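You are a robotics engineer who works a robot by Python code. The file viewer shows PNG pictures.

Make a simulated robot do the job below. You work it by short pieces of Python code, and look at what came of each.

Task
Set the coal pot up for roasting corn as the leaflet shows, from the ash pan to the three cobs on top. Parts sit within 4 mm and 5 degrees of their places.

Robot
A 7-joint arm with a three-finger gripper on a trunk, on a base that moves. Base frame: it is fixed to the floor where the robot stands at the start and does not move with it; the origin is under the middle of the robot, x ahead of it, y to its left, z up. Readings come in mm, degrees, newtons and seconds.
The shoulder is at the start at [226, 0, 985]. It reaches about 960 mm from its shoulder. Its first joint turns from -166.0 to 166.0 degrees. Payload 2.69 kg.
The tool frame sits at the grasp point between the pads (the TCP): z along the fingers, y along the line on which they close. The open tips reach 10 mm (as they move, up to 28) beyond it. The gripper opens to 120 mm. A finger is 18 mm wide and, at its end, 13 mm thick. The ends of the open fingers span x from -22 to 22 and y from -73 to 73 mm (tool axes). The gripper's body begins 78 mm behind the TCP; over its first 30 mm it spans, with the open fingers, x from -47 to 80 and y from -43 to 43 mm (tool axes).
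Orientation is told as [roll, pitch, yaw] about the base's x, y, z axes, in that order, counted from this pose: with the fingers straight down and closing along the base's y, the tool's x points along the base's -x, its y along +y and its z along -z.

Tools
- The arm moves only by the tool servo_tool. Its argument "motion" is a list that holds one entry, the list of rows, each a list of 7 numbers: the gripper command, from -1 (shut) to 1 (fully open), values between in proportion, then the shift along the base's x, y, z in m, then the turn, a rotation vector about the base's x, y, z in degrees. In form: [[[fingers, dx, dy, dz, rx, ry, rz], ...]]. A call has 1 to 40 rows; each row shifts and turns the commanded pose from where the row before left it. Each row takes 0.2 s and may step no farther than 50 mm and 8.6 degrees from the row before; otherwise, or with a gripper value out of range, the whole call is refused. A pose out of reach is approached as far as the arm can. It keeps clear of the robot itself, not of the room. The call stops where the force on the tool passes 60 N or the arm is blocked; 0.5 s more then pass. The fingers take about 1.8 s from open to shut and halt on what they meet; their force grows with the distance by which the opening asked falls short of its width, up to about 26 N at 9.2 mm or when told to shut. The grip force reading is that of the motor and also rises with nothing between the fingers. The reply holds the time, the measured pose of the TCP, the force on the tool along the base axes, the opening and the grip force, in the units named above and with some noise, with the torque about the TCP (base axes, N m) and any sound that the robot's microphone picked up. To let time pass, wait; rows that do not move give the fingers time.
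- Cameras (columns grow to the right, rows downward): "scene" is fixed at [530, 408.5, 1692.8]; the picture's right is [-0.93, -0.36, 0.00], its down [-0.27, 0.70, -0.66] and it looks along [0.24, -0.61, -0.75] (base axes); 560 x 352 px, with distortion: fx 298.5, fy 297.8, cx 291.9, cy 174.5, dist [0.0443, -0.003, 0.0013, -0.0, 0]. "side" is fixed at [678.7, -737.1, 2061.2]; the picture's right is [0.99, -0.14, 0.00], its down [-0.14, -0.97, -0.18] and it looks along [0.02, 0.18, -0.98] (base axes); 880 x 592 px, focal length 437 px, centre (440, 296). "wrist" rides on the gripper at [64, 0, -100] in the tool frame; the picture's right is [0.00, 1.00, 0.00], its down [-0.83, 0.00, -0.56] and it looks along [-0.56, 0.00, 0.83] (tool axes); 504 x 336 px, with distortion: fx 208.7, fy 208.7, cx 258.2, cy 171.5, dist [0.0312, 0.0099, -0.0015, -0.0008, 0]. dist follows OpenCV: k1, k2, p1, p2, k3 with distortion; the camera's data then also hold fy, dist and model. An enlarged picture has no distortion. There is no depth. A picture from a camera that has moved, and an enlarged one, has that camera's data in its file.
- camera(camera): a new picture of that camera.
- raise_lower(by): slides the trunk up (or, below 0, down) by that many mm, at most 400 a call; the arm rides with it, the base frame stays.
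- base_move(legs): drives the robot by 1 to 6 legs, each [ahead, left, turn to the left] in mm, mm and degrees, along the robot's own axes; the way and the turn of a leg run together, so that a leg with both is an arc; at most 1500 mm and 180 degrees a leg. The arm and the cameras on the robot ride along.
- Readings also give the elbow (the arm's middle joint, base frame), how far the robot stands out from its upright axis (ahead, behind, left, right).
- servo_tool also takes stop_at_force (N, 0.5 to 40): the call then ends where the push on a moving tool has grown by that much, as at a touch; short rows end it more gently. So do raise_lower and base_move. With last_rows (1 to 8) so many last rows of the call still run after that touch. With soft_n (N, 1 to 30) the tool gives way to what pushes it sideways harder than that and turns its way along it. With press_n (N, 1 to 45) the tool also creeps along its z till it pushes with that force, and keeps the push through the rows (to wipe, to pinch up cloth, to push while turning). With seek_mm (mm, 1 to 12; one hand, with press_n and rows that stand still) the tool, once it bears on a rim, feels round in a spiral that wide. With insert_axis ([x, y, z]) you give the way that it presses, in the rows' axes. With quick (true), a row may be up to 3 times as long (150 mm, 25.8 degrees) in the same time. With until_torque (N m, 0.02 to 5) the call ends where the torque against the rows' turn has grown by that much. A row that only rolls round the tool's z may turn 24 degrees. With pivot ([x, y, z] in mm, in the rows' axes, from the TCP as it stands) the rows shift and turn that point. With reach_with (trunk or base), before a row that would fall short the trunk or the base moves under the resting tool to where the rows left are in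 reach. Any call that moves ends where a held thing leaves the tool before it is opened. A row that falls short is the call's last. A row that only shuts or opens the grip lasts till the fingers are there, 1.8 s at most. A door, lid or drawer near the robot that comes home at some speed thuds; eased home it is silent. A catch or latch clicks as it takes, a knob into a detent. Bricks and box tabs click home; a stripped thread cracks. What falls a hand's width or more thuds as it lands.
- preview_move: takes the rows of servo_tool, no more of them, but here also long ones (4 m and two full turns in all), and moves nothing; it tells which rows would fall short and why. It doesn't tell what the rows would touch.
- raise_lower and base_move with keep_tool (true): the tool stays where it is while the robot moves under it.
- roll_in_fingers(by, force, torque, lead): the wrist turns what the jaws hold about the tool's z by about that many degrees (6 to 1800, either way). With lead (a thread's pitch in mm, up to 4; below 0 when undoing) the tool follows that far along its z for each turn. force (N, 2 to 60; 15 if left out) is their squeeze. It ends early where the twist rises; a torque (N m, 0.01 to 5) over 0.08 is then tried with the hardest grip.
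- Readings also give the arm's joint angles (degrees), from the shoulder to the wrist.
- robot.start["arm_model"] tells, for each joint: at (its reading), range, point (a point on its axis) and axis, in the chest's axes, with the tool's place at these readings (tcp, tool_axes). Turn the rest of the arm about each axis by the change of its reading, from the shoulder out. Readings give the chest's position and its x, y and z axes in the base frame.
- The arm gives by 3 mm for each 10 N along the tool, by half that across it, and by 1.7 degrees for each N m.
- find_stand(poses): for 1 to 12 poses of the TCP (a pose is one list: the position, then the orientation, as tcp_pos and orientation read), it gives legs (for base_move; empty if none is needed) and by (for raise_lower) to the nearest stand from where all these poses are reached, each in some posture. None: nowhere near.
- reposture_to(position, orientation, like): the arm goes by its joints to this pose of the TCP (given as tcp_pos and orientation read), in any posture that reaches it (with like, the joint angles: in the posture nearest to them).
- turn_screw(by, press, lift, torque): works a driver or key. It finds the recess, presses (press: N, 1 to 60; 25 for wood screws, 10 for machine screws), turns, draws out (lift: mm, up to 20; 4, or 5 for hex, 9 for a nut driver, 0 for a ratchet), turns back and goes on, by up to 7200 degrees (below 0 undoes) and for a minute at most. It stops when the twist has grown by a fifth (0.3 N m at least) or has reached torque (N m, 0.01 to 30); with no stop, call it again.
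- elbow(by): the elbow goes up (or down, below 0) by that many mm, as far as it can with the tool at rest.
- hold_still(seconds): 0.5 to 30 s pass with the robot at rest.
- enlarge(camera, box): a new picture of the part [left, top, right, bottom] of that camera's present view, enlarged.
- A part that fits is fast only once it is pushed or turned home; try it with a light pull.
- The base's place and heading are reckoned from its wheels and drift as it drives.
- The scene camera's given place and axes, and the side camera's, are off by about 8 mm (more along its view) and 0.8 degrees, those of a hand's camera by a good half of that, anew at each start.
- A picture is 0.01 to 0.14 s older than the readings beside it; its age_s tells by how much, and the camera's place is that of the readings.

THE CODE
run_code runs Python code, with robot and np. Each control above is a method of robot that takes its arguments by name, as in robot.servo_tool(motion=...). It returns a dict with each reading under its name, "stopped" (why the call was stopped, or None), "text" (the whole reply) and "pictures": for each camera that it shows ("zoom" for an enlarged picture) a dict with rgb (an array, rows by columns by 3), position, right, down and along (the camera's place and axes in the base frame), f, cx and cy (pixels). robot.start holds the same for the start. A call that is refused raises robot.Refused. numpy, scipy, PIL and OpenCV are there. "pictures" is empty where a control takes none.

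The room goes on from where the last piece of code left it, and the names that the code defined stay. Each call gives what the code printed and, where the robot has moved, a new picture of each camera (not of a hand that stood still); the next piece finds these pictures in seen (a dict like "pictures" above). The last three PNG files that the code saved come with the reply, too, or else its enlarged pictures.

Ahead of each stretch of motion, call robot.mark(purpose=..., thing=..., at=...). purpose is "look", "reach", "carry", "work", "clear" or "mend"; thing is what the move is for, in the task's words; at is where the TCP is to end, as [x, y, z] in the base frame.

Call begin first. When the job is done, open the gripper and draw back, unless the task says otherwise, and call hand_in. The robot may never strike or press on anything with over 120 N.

Request:
begin()

```text
The code runs in /workdir/runs/start0.
time_s: 0.0
tcp_pos: [571.4, -57.2, 1027.0]
orientation: [0.1, 0.0, -0.1]
wrist_force: [-0.1, -0.1, -0.5]
moment: [0.01, 0.02, 0.0]
finger_gap: 119.9
finger_force: 0.0
joint angles: [-52.8, 107.9, 55.3, 114.9, 57.1, 111.2, 105.9]
elbow: [453.3, 248.3, 1114.4]
trunk travel left (down, up): [-562.0, 52.0]
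robot x, y, heading: [-1.9, 0.1, 0.1]
stands out: [618.0, 306.0, 319.0, 306.0]
chest position: [125.9, 0.5, 984.3]
chest axes: [[1.0, 0.0, 0.0], [0.0, 1.0, 0.0], [0.0, 0.0, 1.0]]
at 0 s; pictures: scene, wrist, side
```

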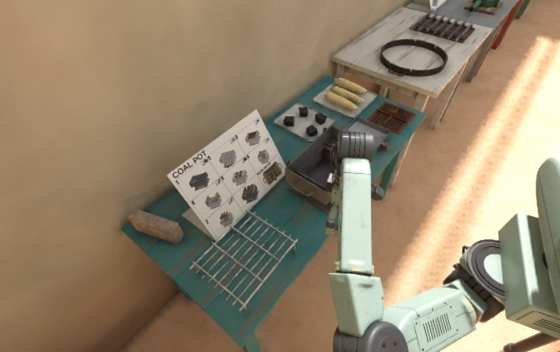

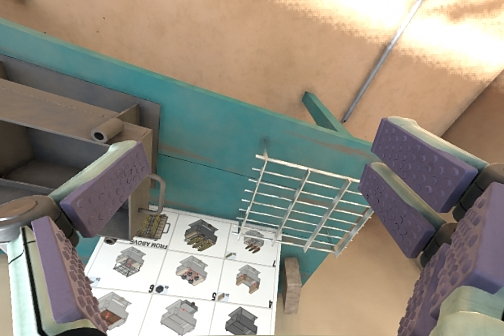

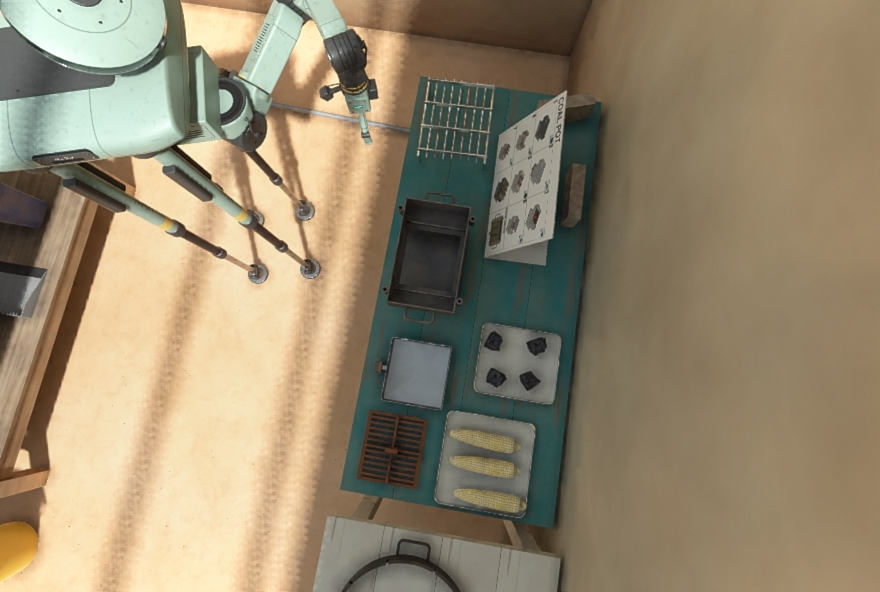

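```python
from PIL import Image
def save(p,n): Image.fromarray(p['rgb'] if isinstance(p,dict) else p).save(n)
r=robot.enlarge(camera='scene',box=[160,100,300,245]); save(r['pictures']['zoom'],'a.png'); print(r['pictures']['zoom']['rgb'].shape)
r=robot.enlarge(camera='side',box=[470,80,590,280]); save(r['pictures']['zoom'],'b.png')
r=robot.enlarge(camera='wrist',box=[70,190,300,336]); save(r['pictures']['zoom'],'c.png')
print(r['text'])
print({k:v for k,v in robot.start.items() if k!='pictures'})
```

```text
(350, 560, 3)
2.25 times; it has an f, cx and cy of its own
{'stopped': None, 'text': 'time_s: 0.0\ntcp_pos: [571.4, -57.2, 1027.0]\norientation: [0.1, 0.0, -0.1]\nwrist_force: [-0.1, -0.1, -0.5]\nmoment: [0.01, 0.02, 0.0]\nfinger_gap: 119.9\nfinger_force: 0.0\njoint angles: [-52.8, 107.9, 55.3, 114.9, 57.1, 111.2, 105.9]\nelbow: [453.3, 248.3, 1114.4]\ntrunk travel left (down, up): [-562.0, 52.0]\nrobot x, y, heading: [-1.9, 0.1, 0.1]\nstands out: [618.0, 306.0, 319.0, 306.0]\nchest position: [125.9, 0.5, 984.3]\nchest axes: [[1.0, 0.0, 0.0], [0.0, 1.0, 0.0], [0.0, 0.0, 1.0]]', 'time_s': 0.0, 'tcp_pos': [571.4, -57.2, 1027.0], 'orientation': [0.1, 0.0, -0.1], 'wrist_force': [-0.1, -0.1, -0.5], 'moment': [0.01, 0.02, 0.0], 'finger_gap': 119.9, 'finger_force': 0.0, 'joint angles': [-52.8, 107.9, 55.3, 114.9, 57.1, 111.2, 105.9], 'elbow': [453.3, 248.3, 1114.4], 'trunk travel left (down, up)': [-562.0, 52.0], 'robot x, y, heading': [-1.9, 0.1, 0.1], 'stands out': [618.0, 306.0, 319.0, 306.0], 'chest position': [125.9, 0.5, 984.3], 'chest axes': [[1.0, 0.0, 0.0], [0.0, 1.0, 0.0], [0.0, 0.0, 1.0]], 'arm_model': {'at': [-52.8, 107.87, 55.28, 114.94, 57.07, 111.2, 105.92], 'range': [[-164.0, 164.0], [-66.0, 124.0], [-147.0, 147.0], [2.0, 147.0], [-164.0, 164.0], [-115.0, 115.0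], [-172.0, 172.0]], 'point': [[100.0, 0.0, 100.0], [100.0, 0.0, 0.0], [162.1, 81.9, 33.1], [326.5, 250.5, 129.6], [382.5, 162.0, 189.2], [445.0, -57.5, 277.9], [445.0, -57.5, 207.9]], 'axis': [[0.0, 0.0, -1.0], [0.7965, -0.6046, 0.0], [0.5754, 0.7581, 0.3069], [0.6062, -0.1435, -0.7823], [0.2552, -0.8965, 0.3621], [0.9618, 0.2738, 0.0001], [0.0003, -0.0005, -1.0]], 'slides': [False, False, False, False, False, False, False], 'tcp': [445.0, -57.6, 42.5], 'tool_axes': [[-1.0, 0.0005, -0.0003], [0.0005, 1.0, -0.0005], [0.0003, -0.0005, -1.0]]}}
at 0 s; pictures: a.png, b.png, c.png
```

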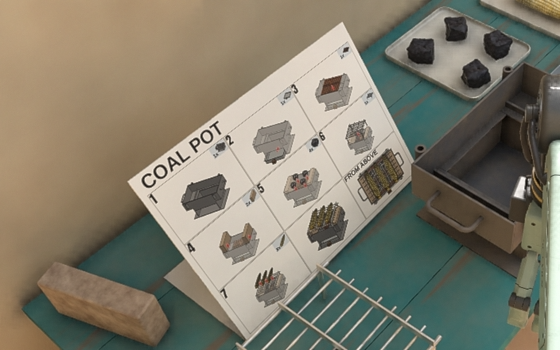

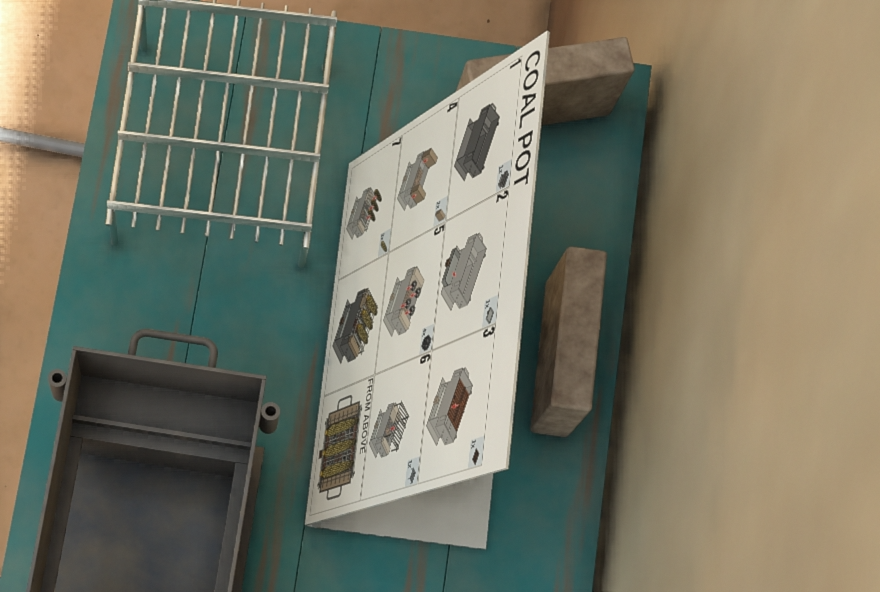

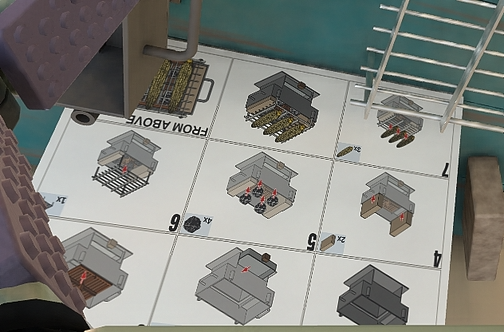

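```python
import cv2
def zoom(cam,box):
    return robot.enlarge(camera=cam,box=[float(b) for b in box])['pictures']['zoom']
def rot180(a): return np.ascontiguousarray(a[::-1,::-1])
ims=[]
for (cx,cy) in [(240,318),(178,313),(112,305),(247,275),(190,268),(128,262),(253,238),(200,233),(150,223)]:
    x0,y0=cx-42,min(cy-28,336-56)
    p=zoom('wrist',[x0,y0,x0+84,y0+56]); ims.append(rot180(p['rgb']))
print({k:v for k,v in p.items() if k!='rgb'})
for i in range(3): save(np.hstack(ims[3*i:3*i+3]),'abc'[i]+'.png')
```

```text
{'position': array([ 505.4,  -57.3, 1127. ]), 'right': array([-0.0048,  1.    , -0.001 ]), 'down': array([0.8316, 0.0046, 0.5555]), 'along': array([ 0.5555,  0.0019, -0.8316]), 'f': 1241.8, 'cx': 885.6, 'cy': -138.4, 'age_s': 0.05}
at 0 s; pictures: a.png, b.png, c.png
```

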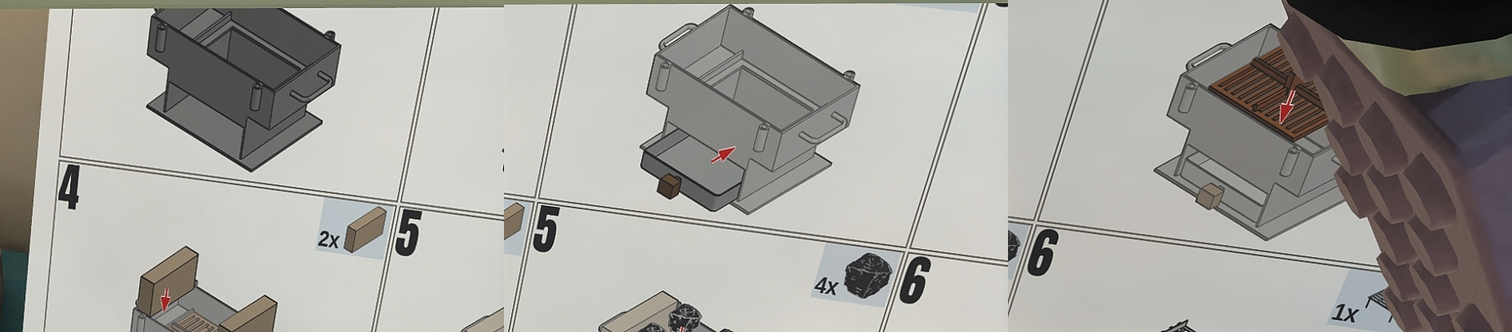

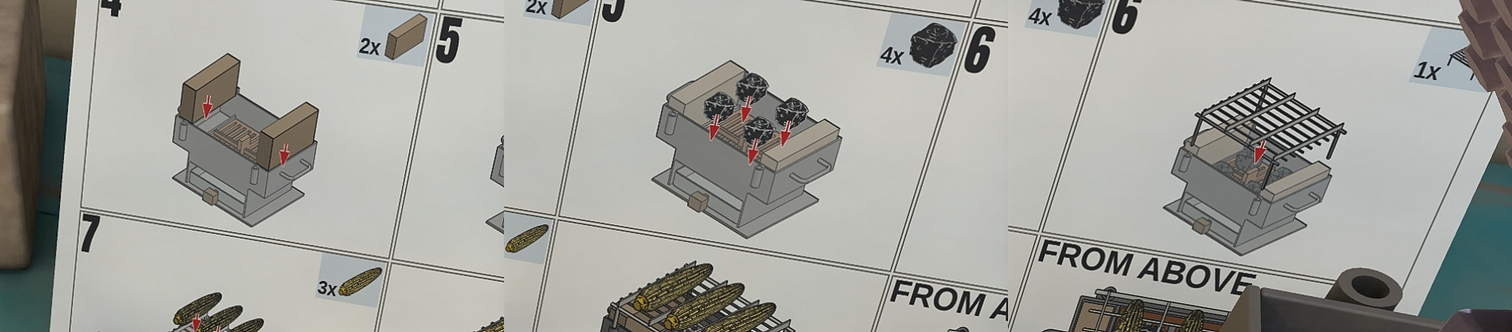

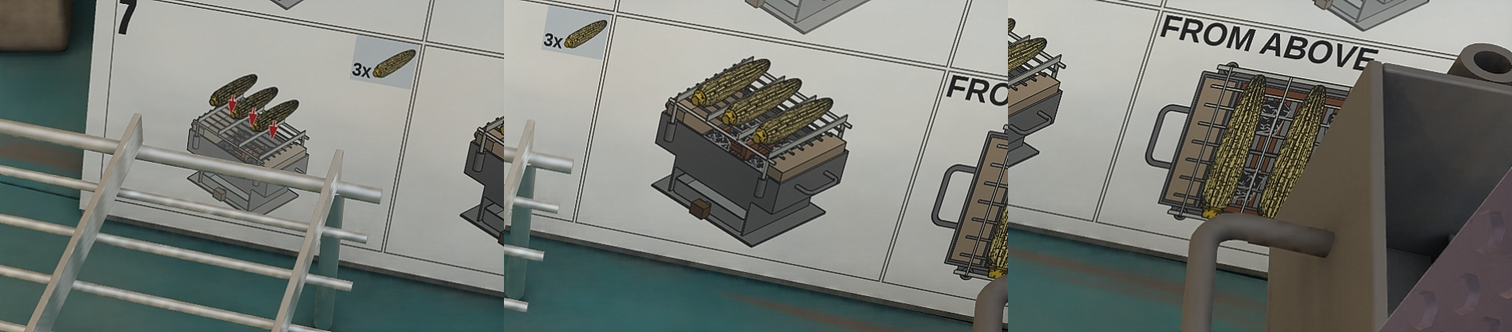

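```python
ims=[]
for (cx,cy) in [(200,178),(230,155),(256,134),(272,172),(250,192),(240,176)]:
    p=zoom('scene',[cx-28,cy-17.6,cx+28,cy+17.6]); ims.append(p['rgb'])
print({k:v for k,v in p.items() if k!='rgb'})
for i in range(2): save(np.hstack(ims[3*i:3*i+3]),'abc'[i]+'.png')
p=zoom('side',[470,195,560,255]); save(np.rot90(p['rgb']),'c.png')
```

```text
{'position': array([ 530. ,  408.5, 1692.8]), 'right': array([-0.9336, -0.3583,  0.    ]), 'down': array([-0.2696,  0.7025, -0.6587]), 'along': array([ 0.236 , -0.615 , -0.7524]), 'f': 2957.8, 'cx': 793.0, 'cy': 160.2, 'age_s': 0.106}
at 0 s; pictures: a.png, b.png, c.png
```

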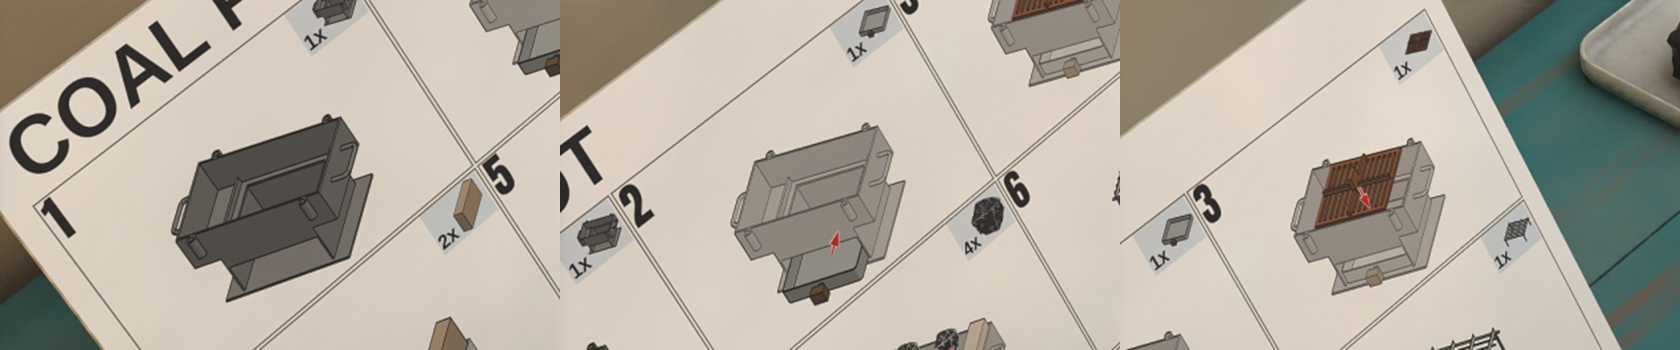

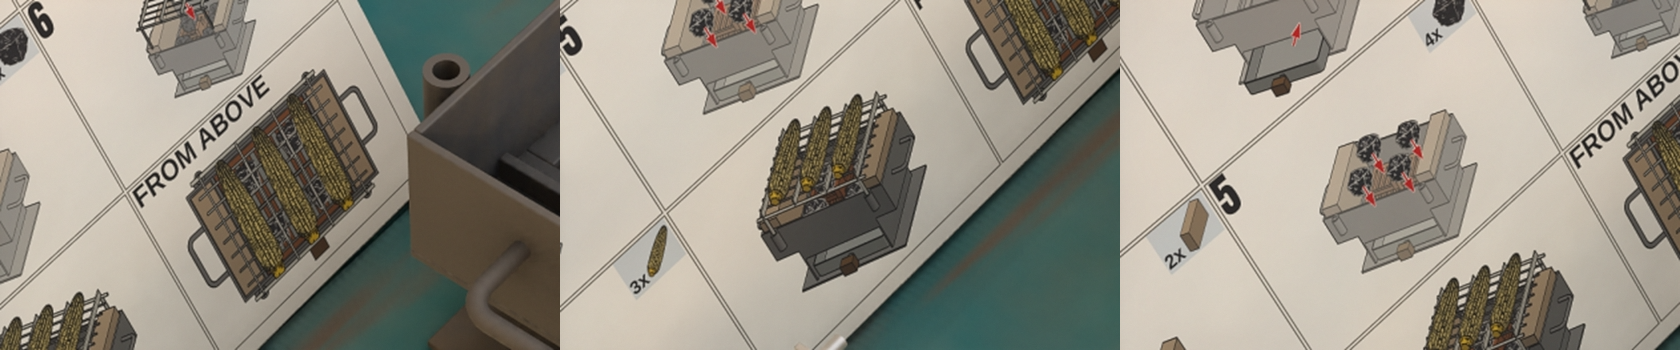

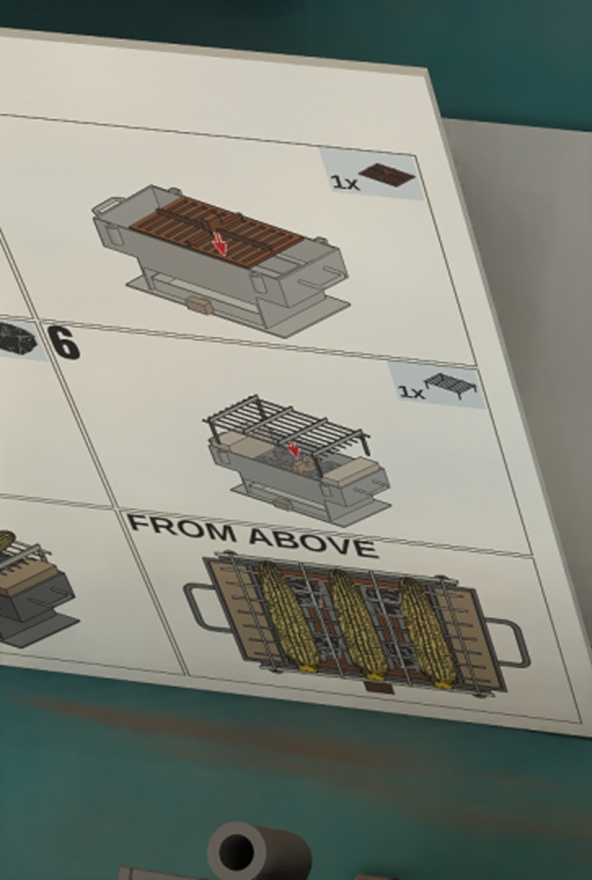

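```python
P={}
P['pot']=zoom('side',[325,185,535,326]); save(P['pot'],'a.png')
P['pan']=zoom('side',[340,325,487,424]); save(P['pan'],'b.png')
P['grate']=zoom('side',[320,400,467,499]); save(P['grate'],'c.png')
print({k:v for k,v in P['pot'].items() if k!='rgb'})
```

```text
{'position': array([ 678.7, -737.1, 2061.2]), 'right': array([ 0.9903, -0.1387,  0.    ]), 'down': array([-0.1364, -0.9742, -0.1795]), 'along': array([ 0.0249,  0.1778, -0.9838]), 'f': 1833.0, 'cx': 481.9, 'cy': 465.7, 'age_s': 0.108}
at 0 s; pictures: a.png, b.png, c.png
```

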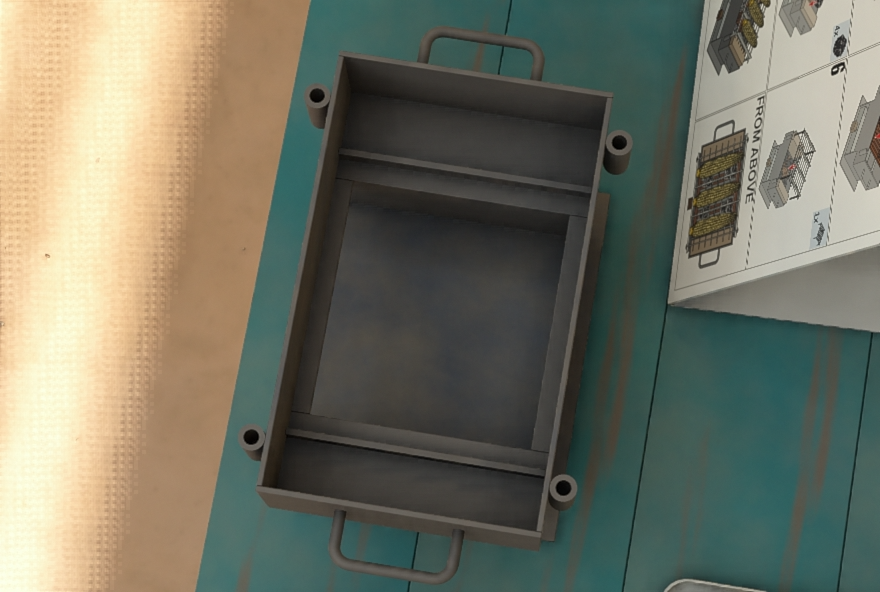

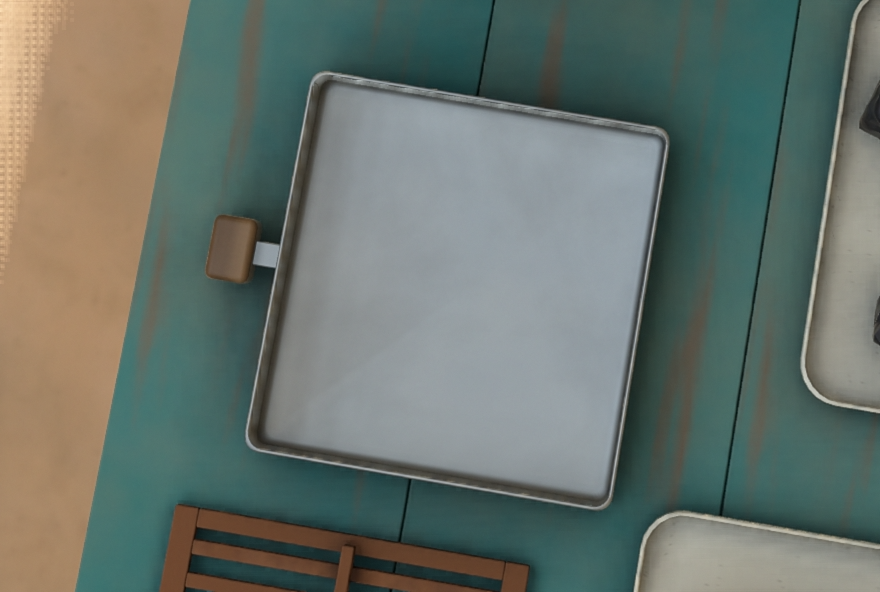

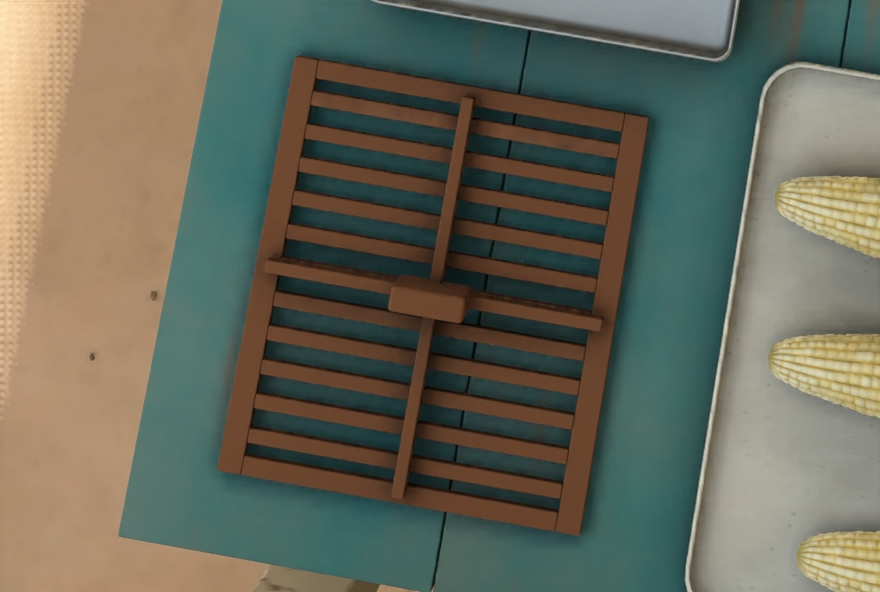

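```python
P['coal']=zoom('side',[445,315,592,414]); save(P['coal'],'a.png')
P['cob']=zoom('side',[400,405,576,523]); save(P['cob'],'b.png')
P['grill']=zoom('side',[385,70,532,169]); save(P['grill'],'c.png')
```

```text
at 0 s; pictures: a.png, b.png, c.png
```

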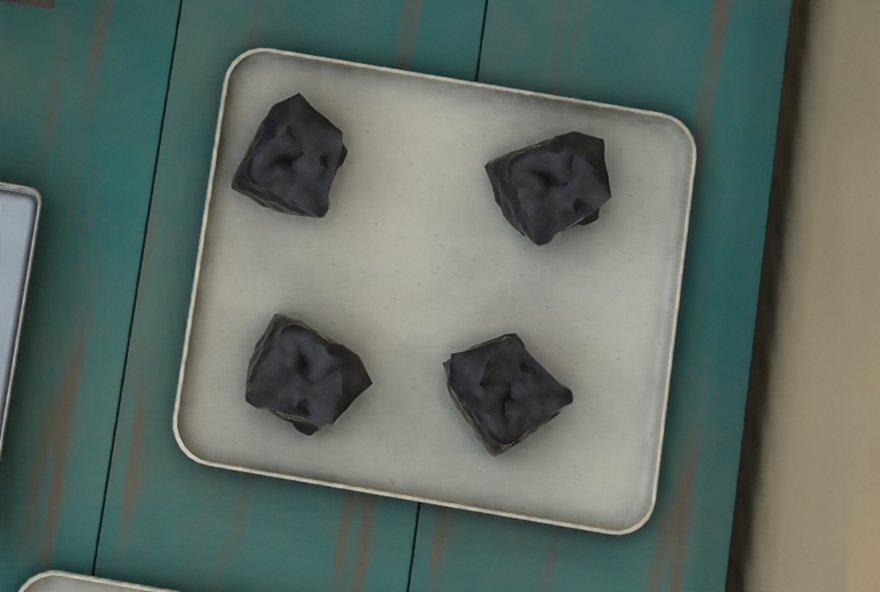

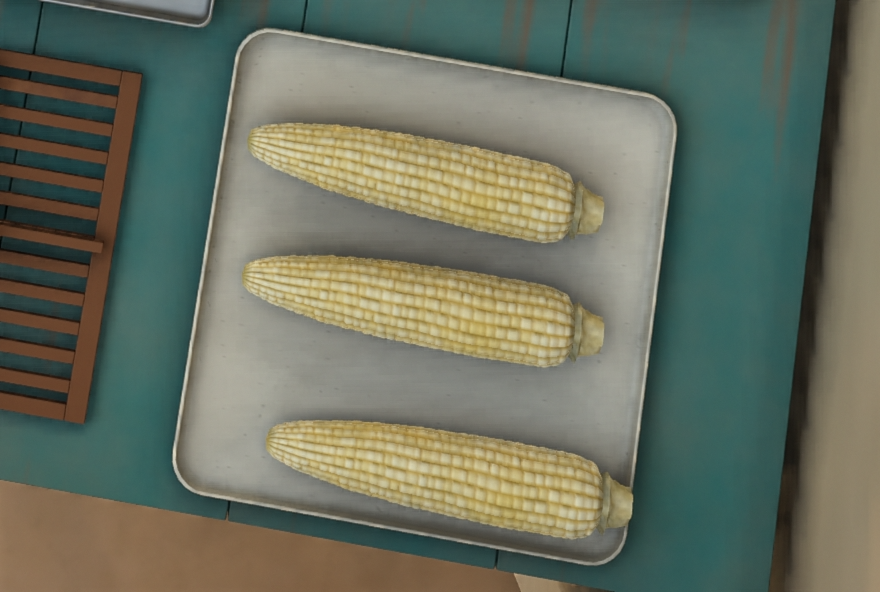

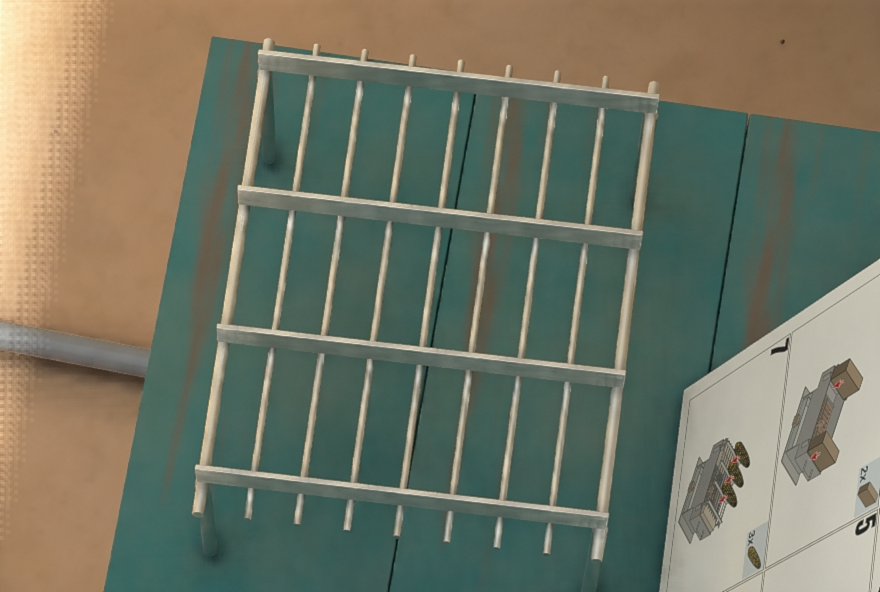

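```python
P['s_pot']=zoom('scene',[260,125,400,213]); save(P['s_pot'],'a.png')
P['s_pan']=zoom('scene',[335,95,430,155]); save(P['s_pan'],'b.png')
P['s_grill']=zoom('scene',[160,205,335,315]); save(P['s_grill'],'c.png')
```

```text
at 0 s; pictures: a.png, b.png, c.png
```

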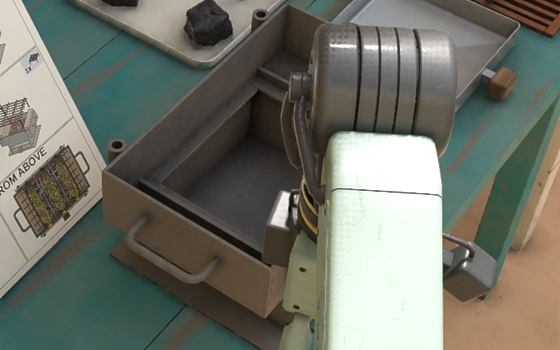

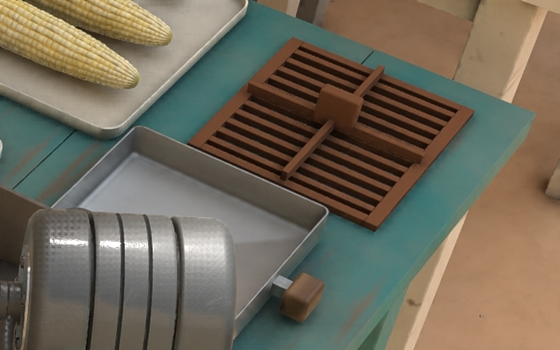

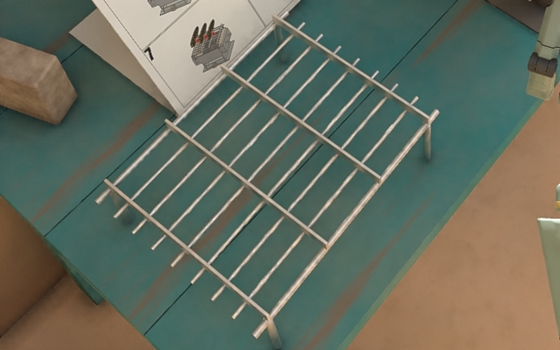

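```python
from scipy.spatial.transform import Rotation as Rot
from scipy.optimize import least_squares
np.set_printoptions(precision=1,suppress=True,linewidth=150)
def camR(p):
    R=np.array([p['right'],p['down'],p['along']],float).T
    u,s,vt=np.linalg.svd(R); return u@vt
def ray0(p,uv):
    d=camR(p)@np.array([(uv[0]-p['cx'])/p['f'],(uv[1]-p['cy'])/p.get('fy',p['f']),1.0]); return np.array(p['position'],float),d/np.linalg.norm(d)
def tri0(obs,rayf=None):
    rayf=rayf or ray0
    A=np.zeros((3,3));b=np.zeros(3);rs=[rayf(p,uv) for p,uv in obs]
    for o,d in rs:
        M=np.eye(3)-np.outer(d,d);A+=M;b+=M@o
    X=np.linalg.solve(A,b)
    return X,[round(float(np.linalg.norm(np.cross(X-o,d))),1) for o,d in rs]
print('table corner near-right',tri0([(P['grate'],(119,536)),(P['s_pan'],(535,113))]))
print('grate c',tri0([(P['grate'],(218,469)),(P['s_pan'],(474,109))]),tri0([(P['grate'],(296,57)),(P['s_pan'],(375,226))]),tri0([(P['grate'],(580,534)),(P['s_pan'],(294,38))]))
print('tube',tri0([(P['pot'],(619,142)),(P['s_pot'],(117,145))]),tri0([(P['pot'],(563,488)),(P['s_pot'],(260,15))]))
print('pot corner',tri0([(P['pot'],(613,93)),(P['s_pot'],(103,168))]))
print('grill foot',tri0([(P['grill'],(210,554)),(P['s_grill'],(427,158))]))
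print({k:v for k,v in robot.start['pictures']['scene'].items() if k!='rgb'})
print({k:v for k,v in robot.start['pictures']['wrist'].items() if k!='rgb'})
P['w_pot']=zoom('wrist',[0,50,210,190]); save(P['w_pot'],'a.png')
P['w_grill']=zoom('wrist',[200,130,395,260]); save(P['w_grill'],'b.png')
P['brick']=zoom('side',[470,80,700,235]); save(P['brick'],'c.png')
```

```text
table corner near-right (array([  340.2, -1016. ,   727.3]), [9.1, 9.1])
grate c (array([ 392.6, -990.8,  735.6]), [8.7, 8.7]) (array([ 451.3, -805.6,  731.5]), [7.5, 7.5]) (array([  560.2, -1044.5,   733.9]), [9.0, 9.0])
tube (array([ 826.5, -315.9,  876.1]), [5.5, 5.5]) (array([ 754.1, -546. ,  876.7]), [5.2, 5.2])
pot corner (array([ 827.3, -281.6,  878.3]), [5.7, 5.7])
grill foot (array([702.9, -42.9, 718.2]), [6.6, 6.6])
{'position': array([ 530. ,  408.5, 1692.8]), 'right': array([-0.9, -0.4,  0. ]), 'down': array([-0.3,  0.7, -0.7]), 'along': array([ 0.2, -0.6, -0.8]), 'f': 298.5, 'cx': 291.9, 'cy': 174.5, 'fy': 297.8, 'dist': array([ 0., -0.,  0., -0.,  0.]), 'model': 'radial', 'age_s': 0.106}
{'position': array([ 505.4,  -57.3, 1127. ]), 'right': array([-0.,  1., -0.]), 'down': array([0.8, 0. , 0.6]), 'along': array([ 0.6,  0. , -0.8]), 'f': 208.7, 'cx': 258.2, 'cy': 171.5, 'fy': 208.7, 'dist': array([ 0.,  0., -0., -0.,  0.]), 'model': 'radial', 'age_s': 0.05}
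at 0 s; pictures: a.png, b.png, c.png
```

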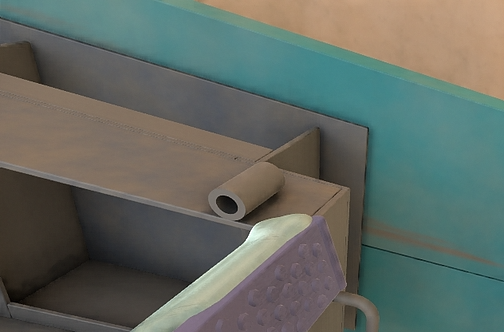

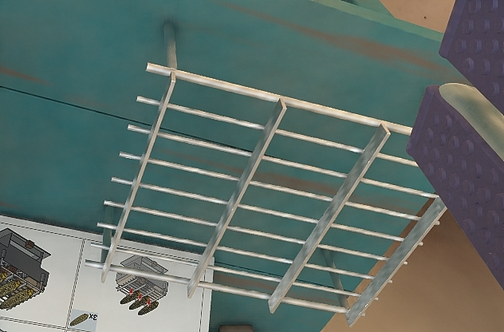

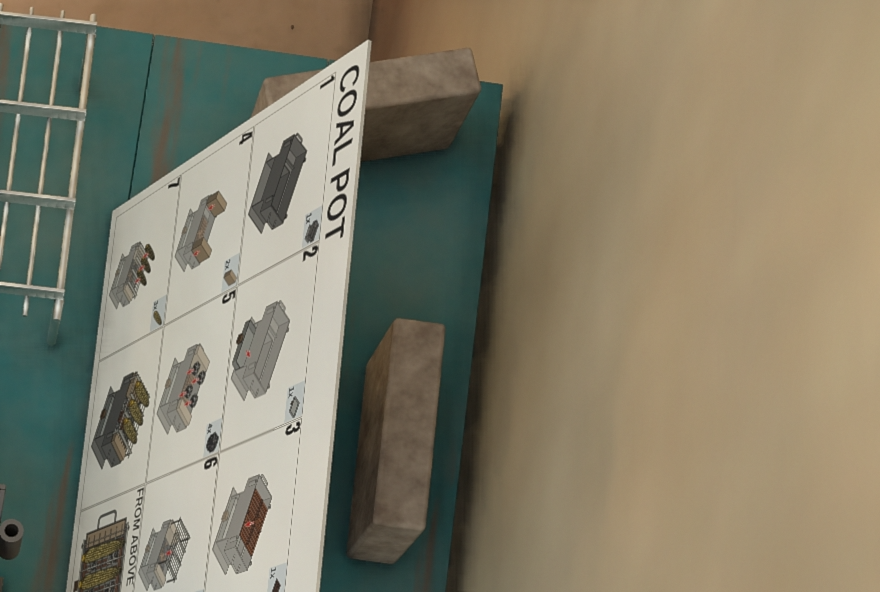

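```python
import time
SZ={'side':(880,592),'scene':(560,352),'wrist':(504,336)}
F0={'side':437.,'scene':298.5,'wrist':208.7}
state=robot.start
def mosaic(cam,box=None,z=6):
    W,H=SZ[cam]; box=box or [0,0,W,H]
    w,h=W/z,H/z
    nx=int(np.ceil((box[2]-box[0]-w)/(w*0.9)))+1; ny=int(np.ceil((box[3]-box[1]-h)/(h*0.9)))+1
    ts=[]
    for y in np.linspace(box[1],max(box[1],box[3]-h),max(ny,1)):
        for x in np.linspace(box[0],max(box[0],box[2]-w),max(nx,1)):
            x=min(x,W-w);y=min(y,H-h)
            ts.append(zoom(cam,[x,y,x+w,y+h]))
    f=F0[cam]*z
    ex=np.array([[(-t['cx'])/t['f']*f,(-t['cy'])/t['f']*f,(t['rgb'].shape[1]-t['cx'])/t['f']*f,(t['rgb'].shape[0]-t['cy'])/t['f']*f] for t in ts])
    x0,y0=np.floor(ex[:,:2].min(0));x1,y1=np.ceil(ex[:,2:].max(0))
    out=np.zeros((int(y1-y0),int(x1-x0),3),np.uint8)
    for t in ts:
        s=f/t['f']
        # continuous coords (pixel i covers i..i+1)
        M=np.array([[s,0,(0.5-t['cx'])*s-x0-0.5],[0,s,(0.5-t['cy'])*s-y0-0.5]])
        im=cv2.warpAffine(t['rgb'],M,out.shape[1::-1],flags=cv2.INTER_CUBIC)
        m0=np.zeros(t['rgb'].shape[:2],np.uint8);m0[3:-3,3:-3]=255
        m=cv2.warpAffine(m0,M,out.shape[1::-1])>250
        out[m]=im[m]
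    p={k:ts[0][k] for k in ('position','right','down','along')}
    for k in p: p[k]=np.mean([t[k] for t in ts],0)
    p.update(rgb=out,f=f,cx=-x0,cy=-y0,cam=cam)
    return p
t=time.time()
M={}
M['side0']=mosaic('side',[300,20,620,540]); print(time.time()-t)
M['scene0']=mosaic('scene',[110,60,440,352]); print(time.time()-t)
M['w0']=mosaic('wrist',z=4); print(time.time()-t)
for k in M: print(k,M[k]['rgb'].shape,M[k]['cx'],M[k]['cy'])
save(M['side0'],'a.png');save(M['scene0'],'b.png');save(M['w0'],'c.png')
```

```text
16.747772693634033
31.017153024673462
43.89332556724548
side0 (3118, 1920, 3) 840.0 1655.0
scene0 (1737, 1969, 3) 1083.0 685.0
w0 (1319, 1954, 3) 997.0 671.0
at 0 s; pictures: b.png, c.png
```

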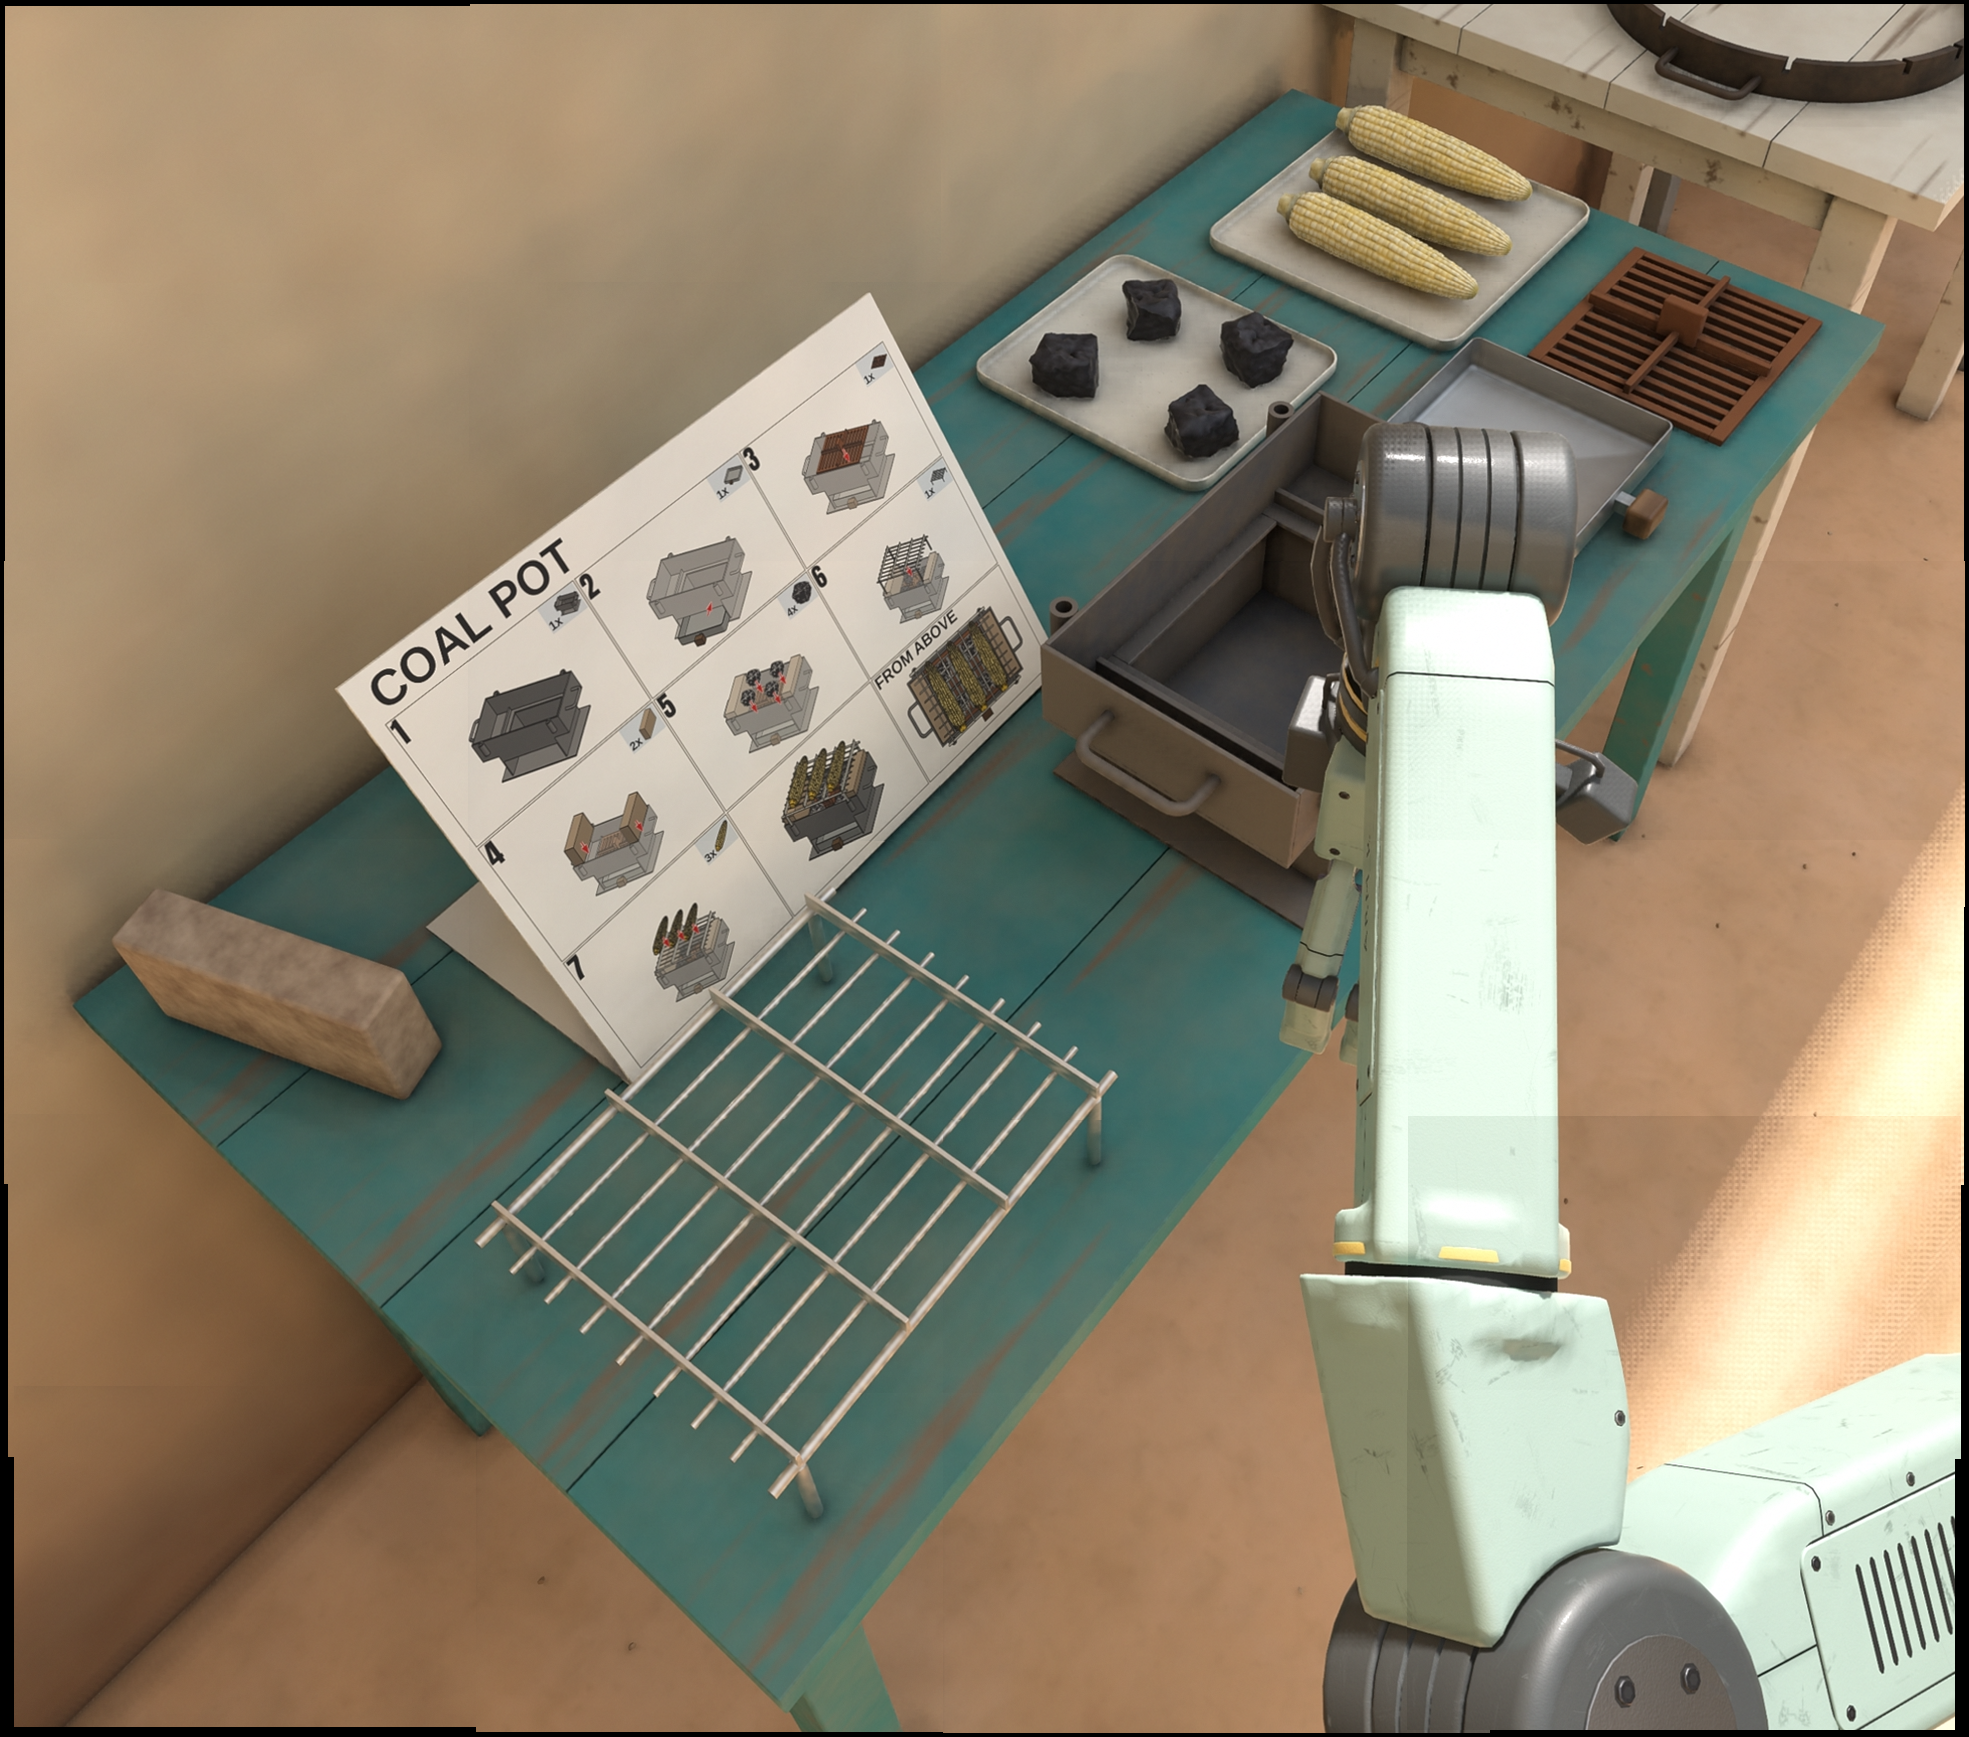

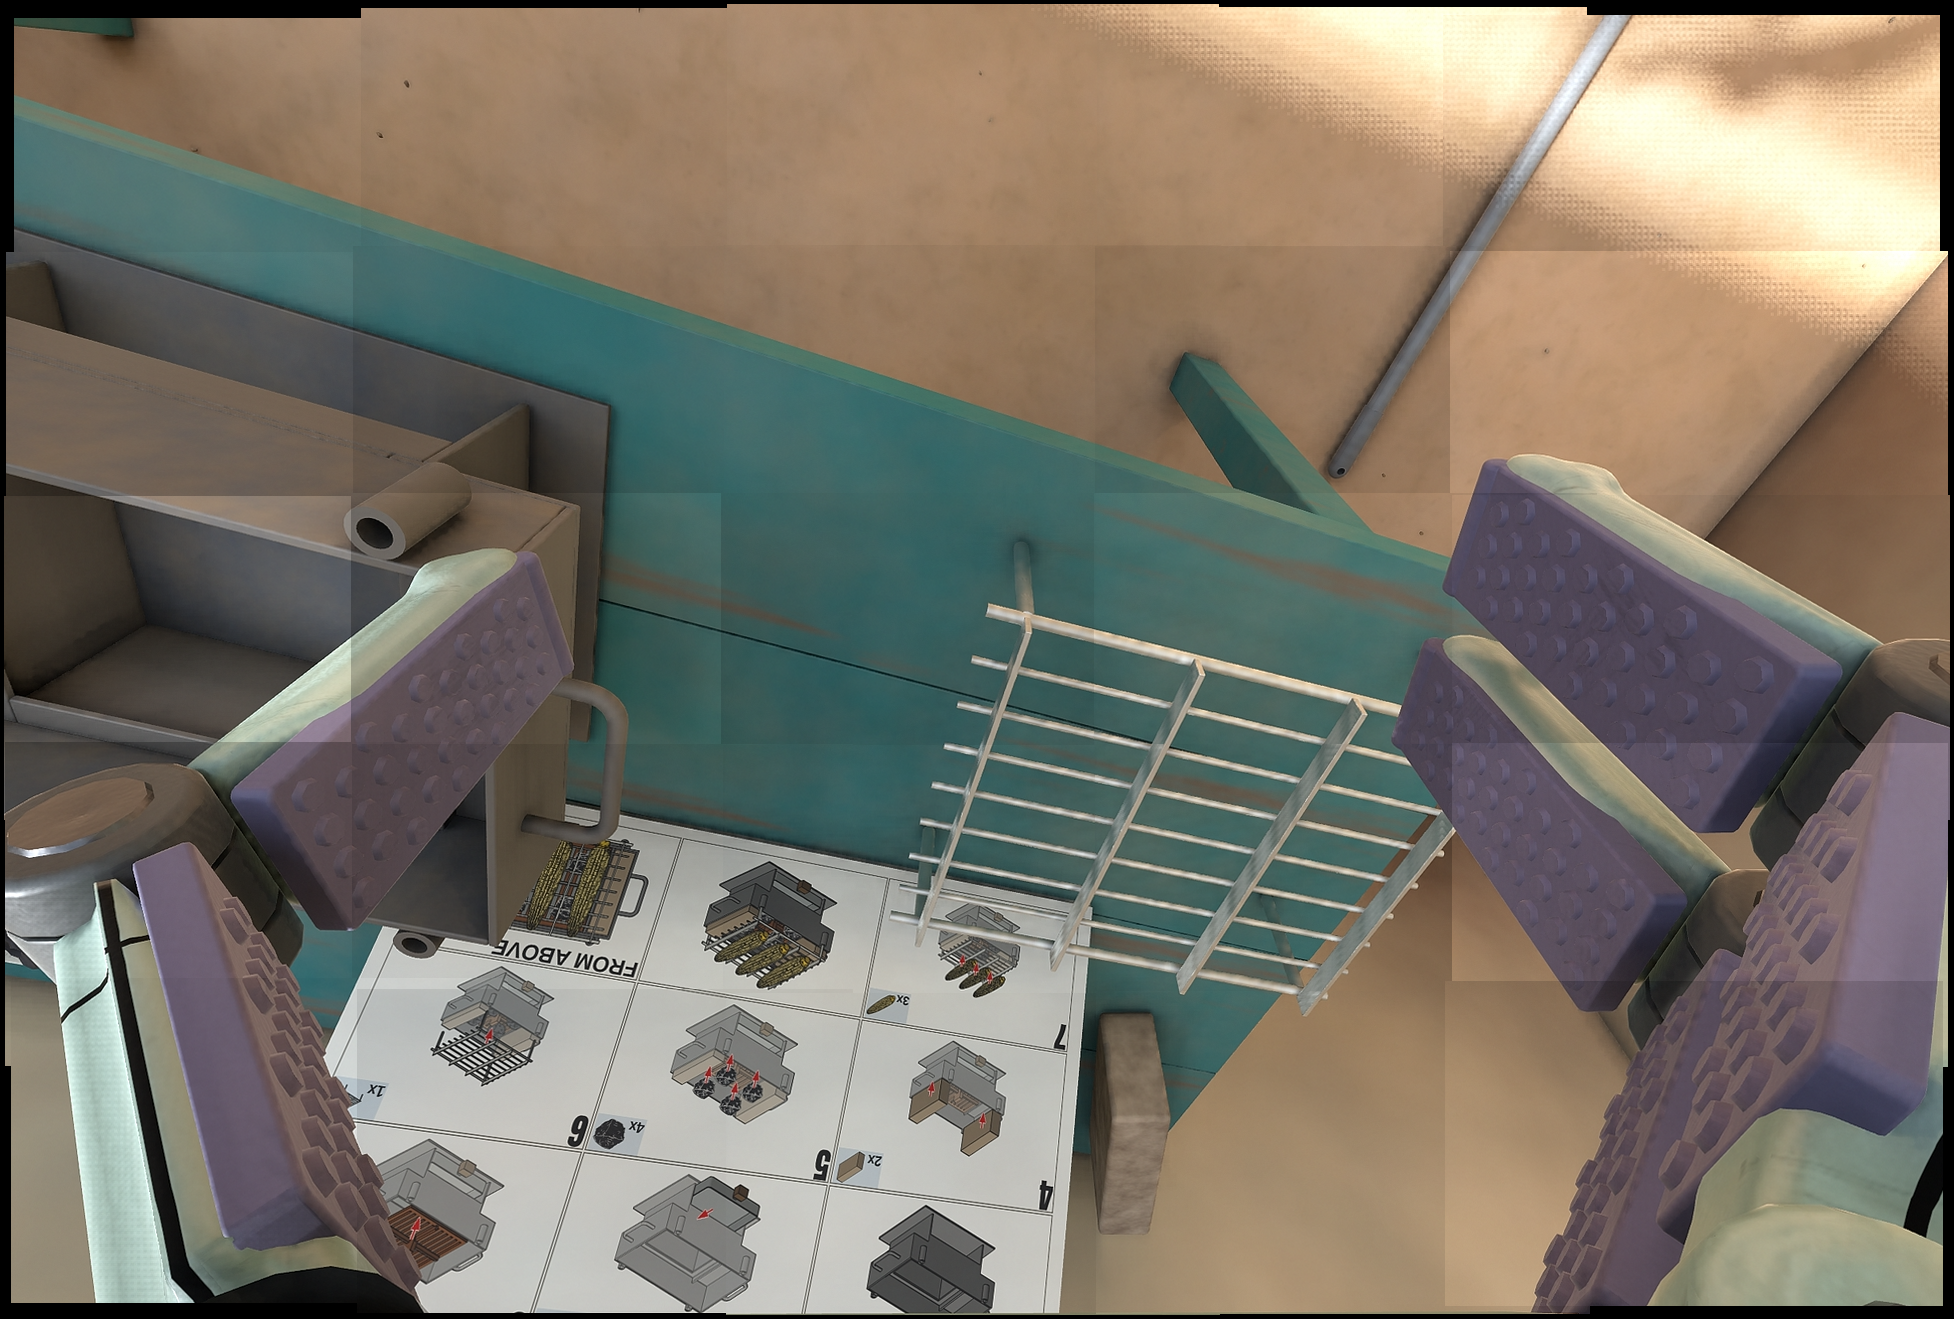

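```python
save(M['side0']['rgb'][:1900],'a.png');save(M['side0']['rgb'][1500:],'b.png')
print(robot.camera(camera='wrist')['text'])
```

```text
taken
at 0 s; pictures: a.png, b.png
```

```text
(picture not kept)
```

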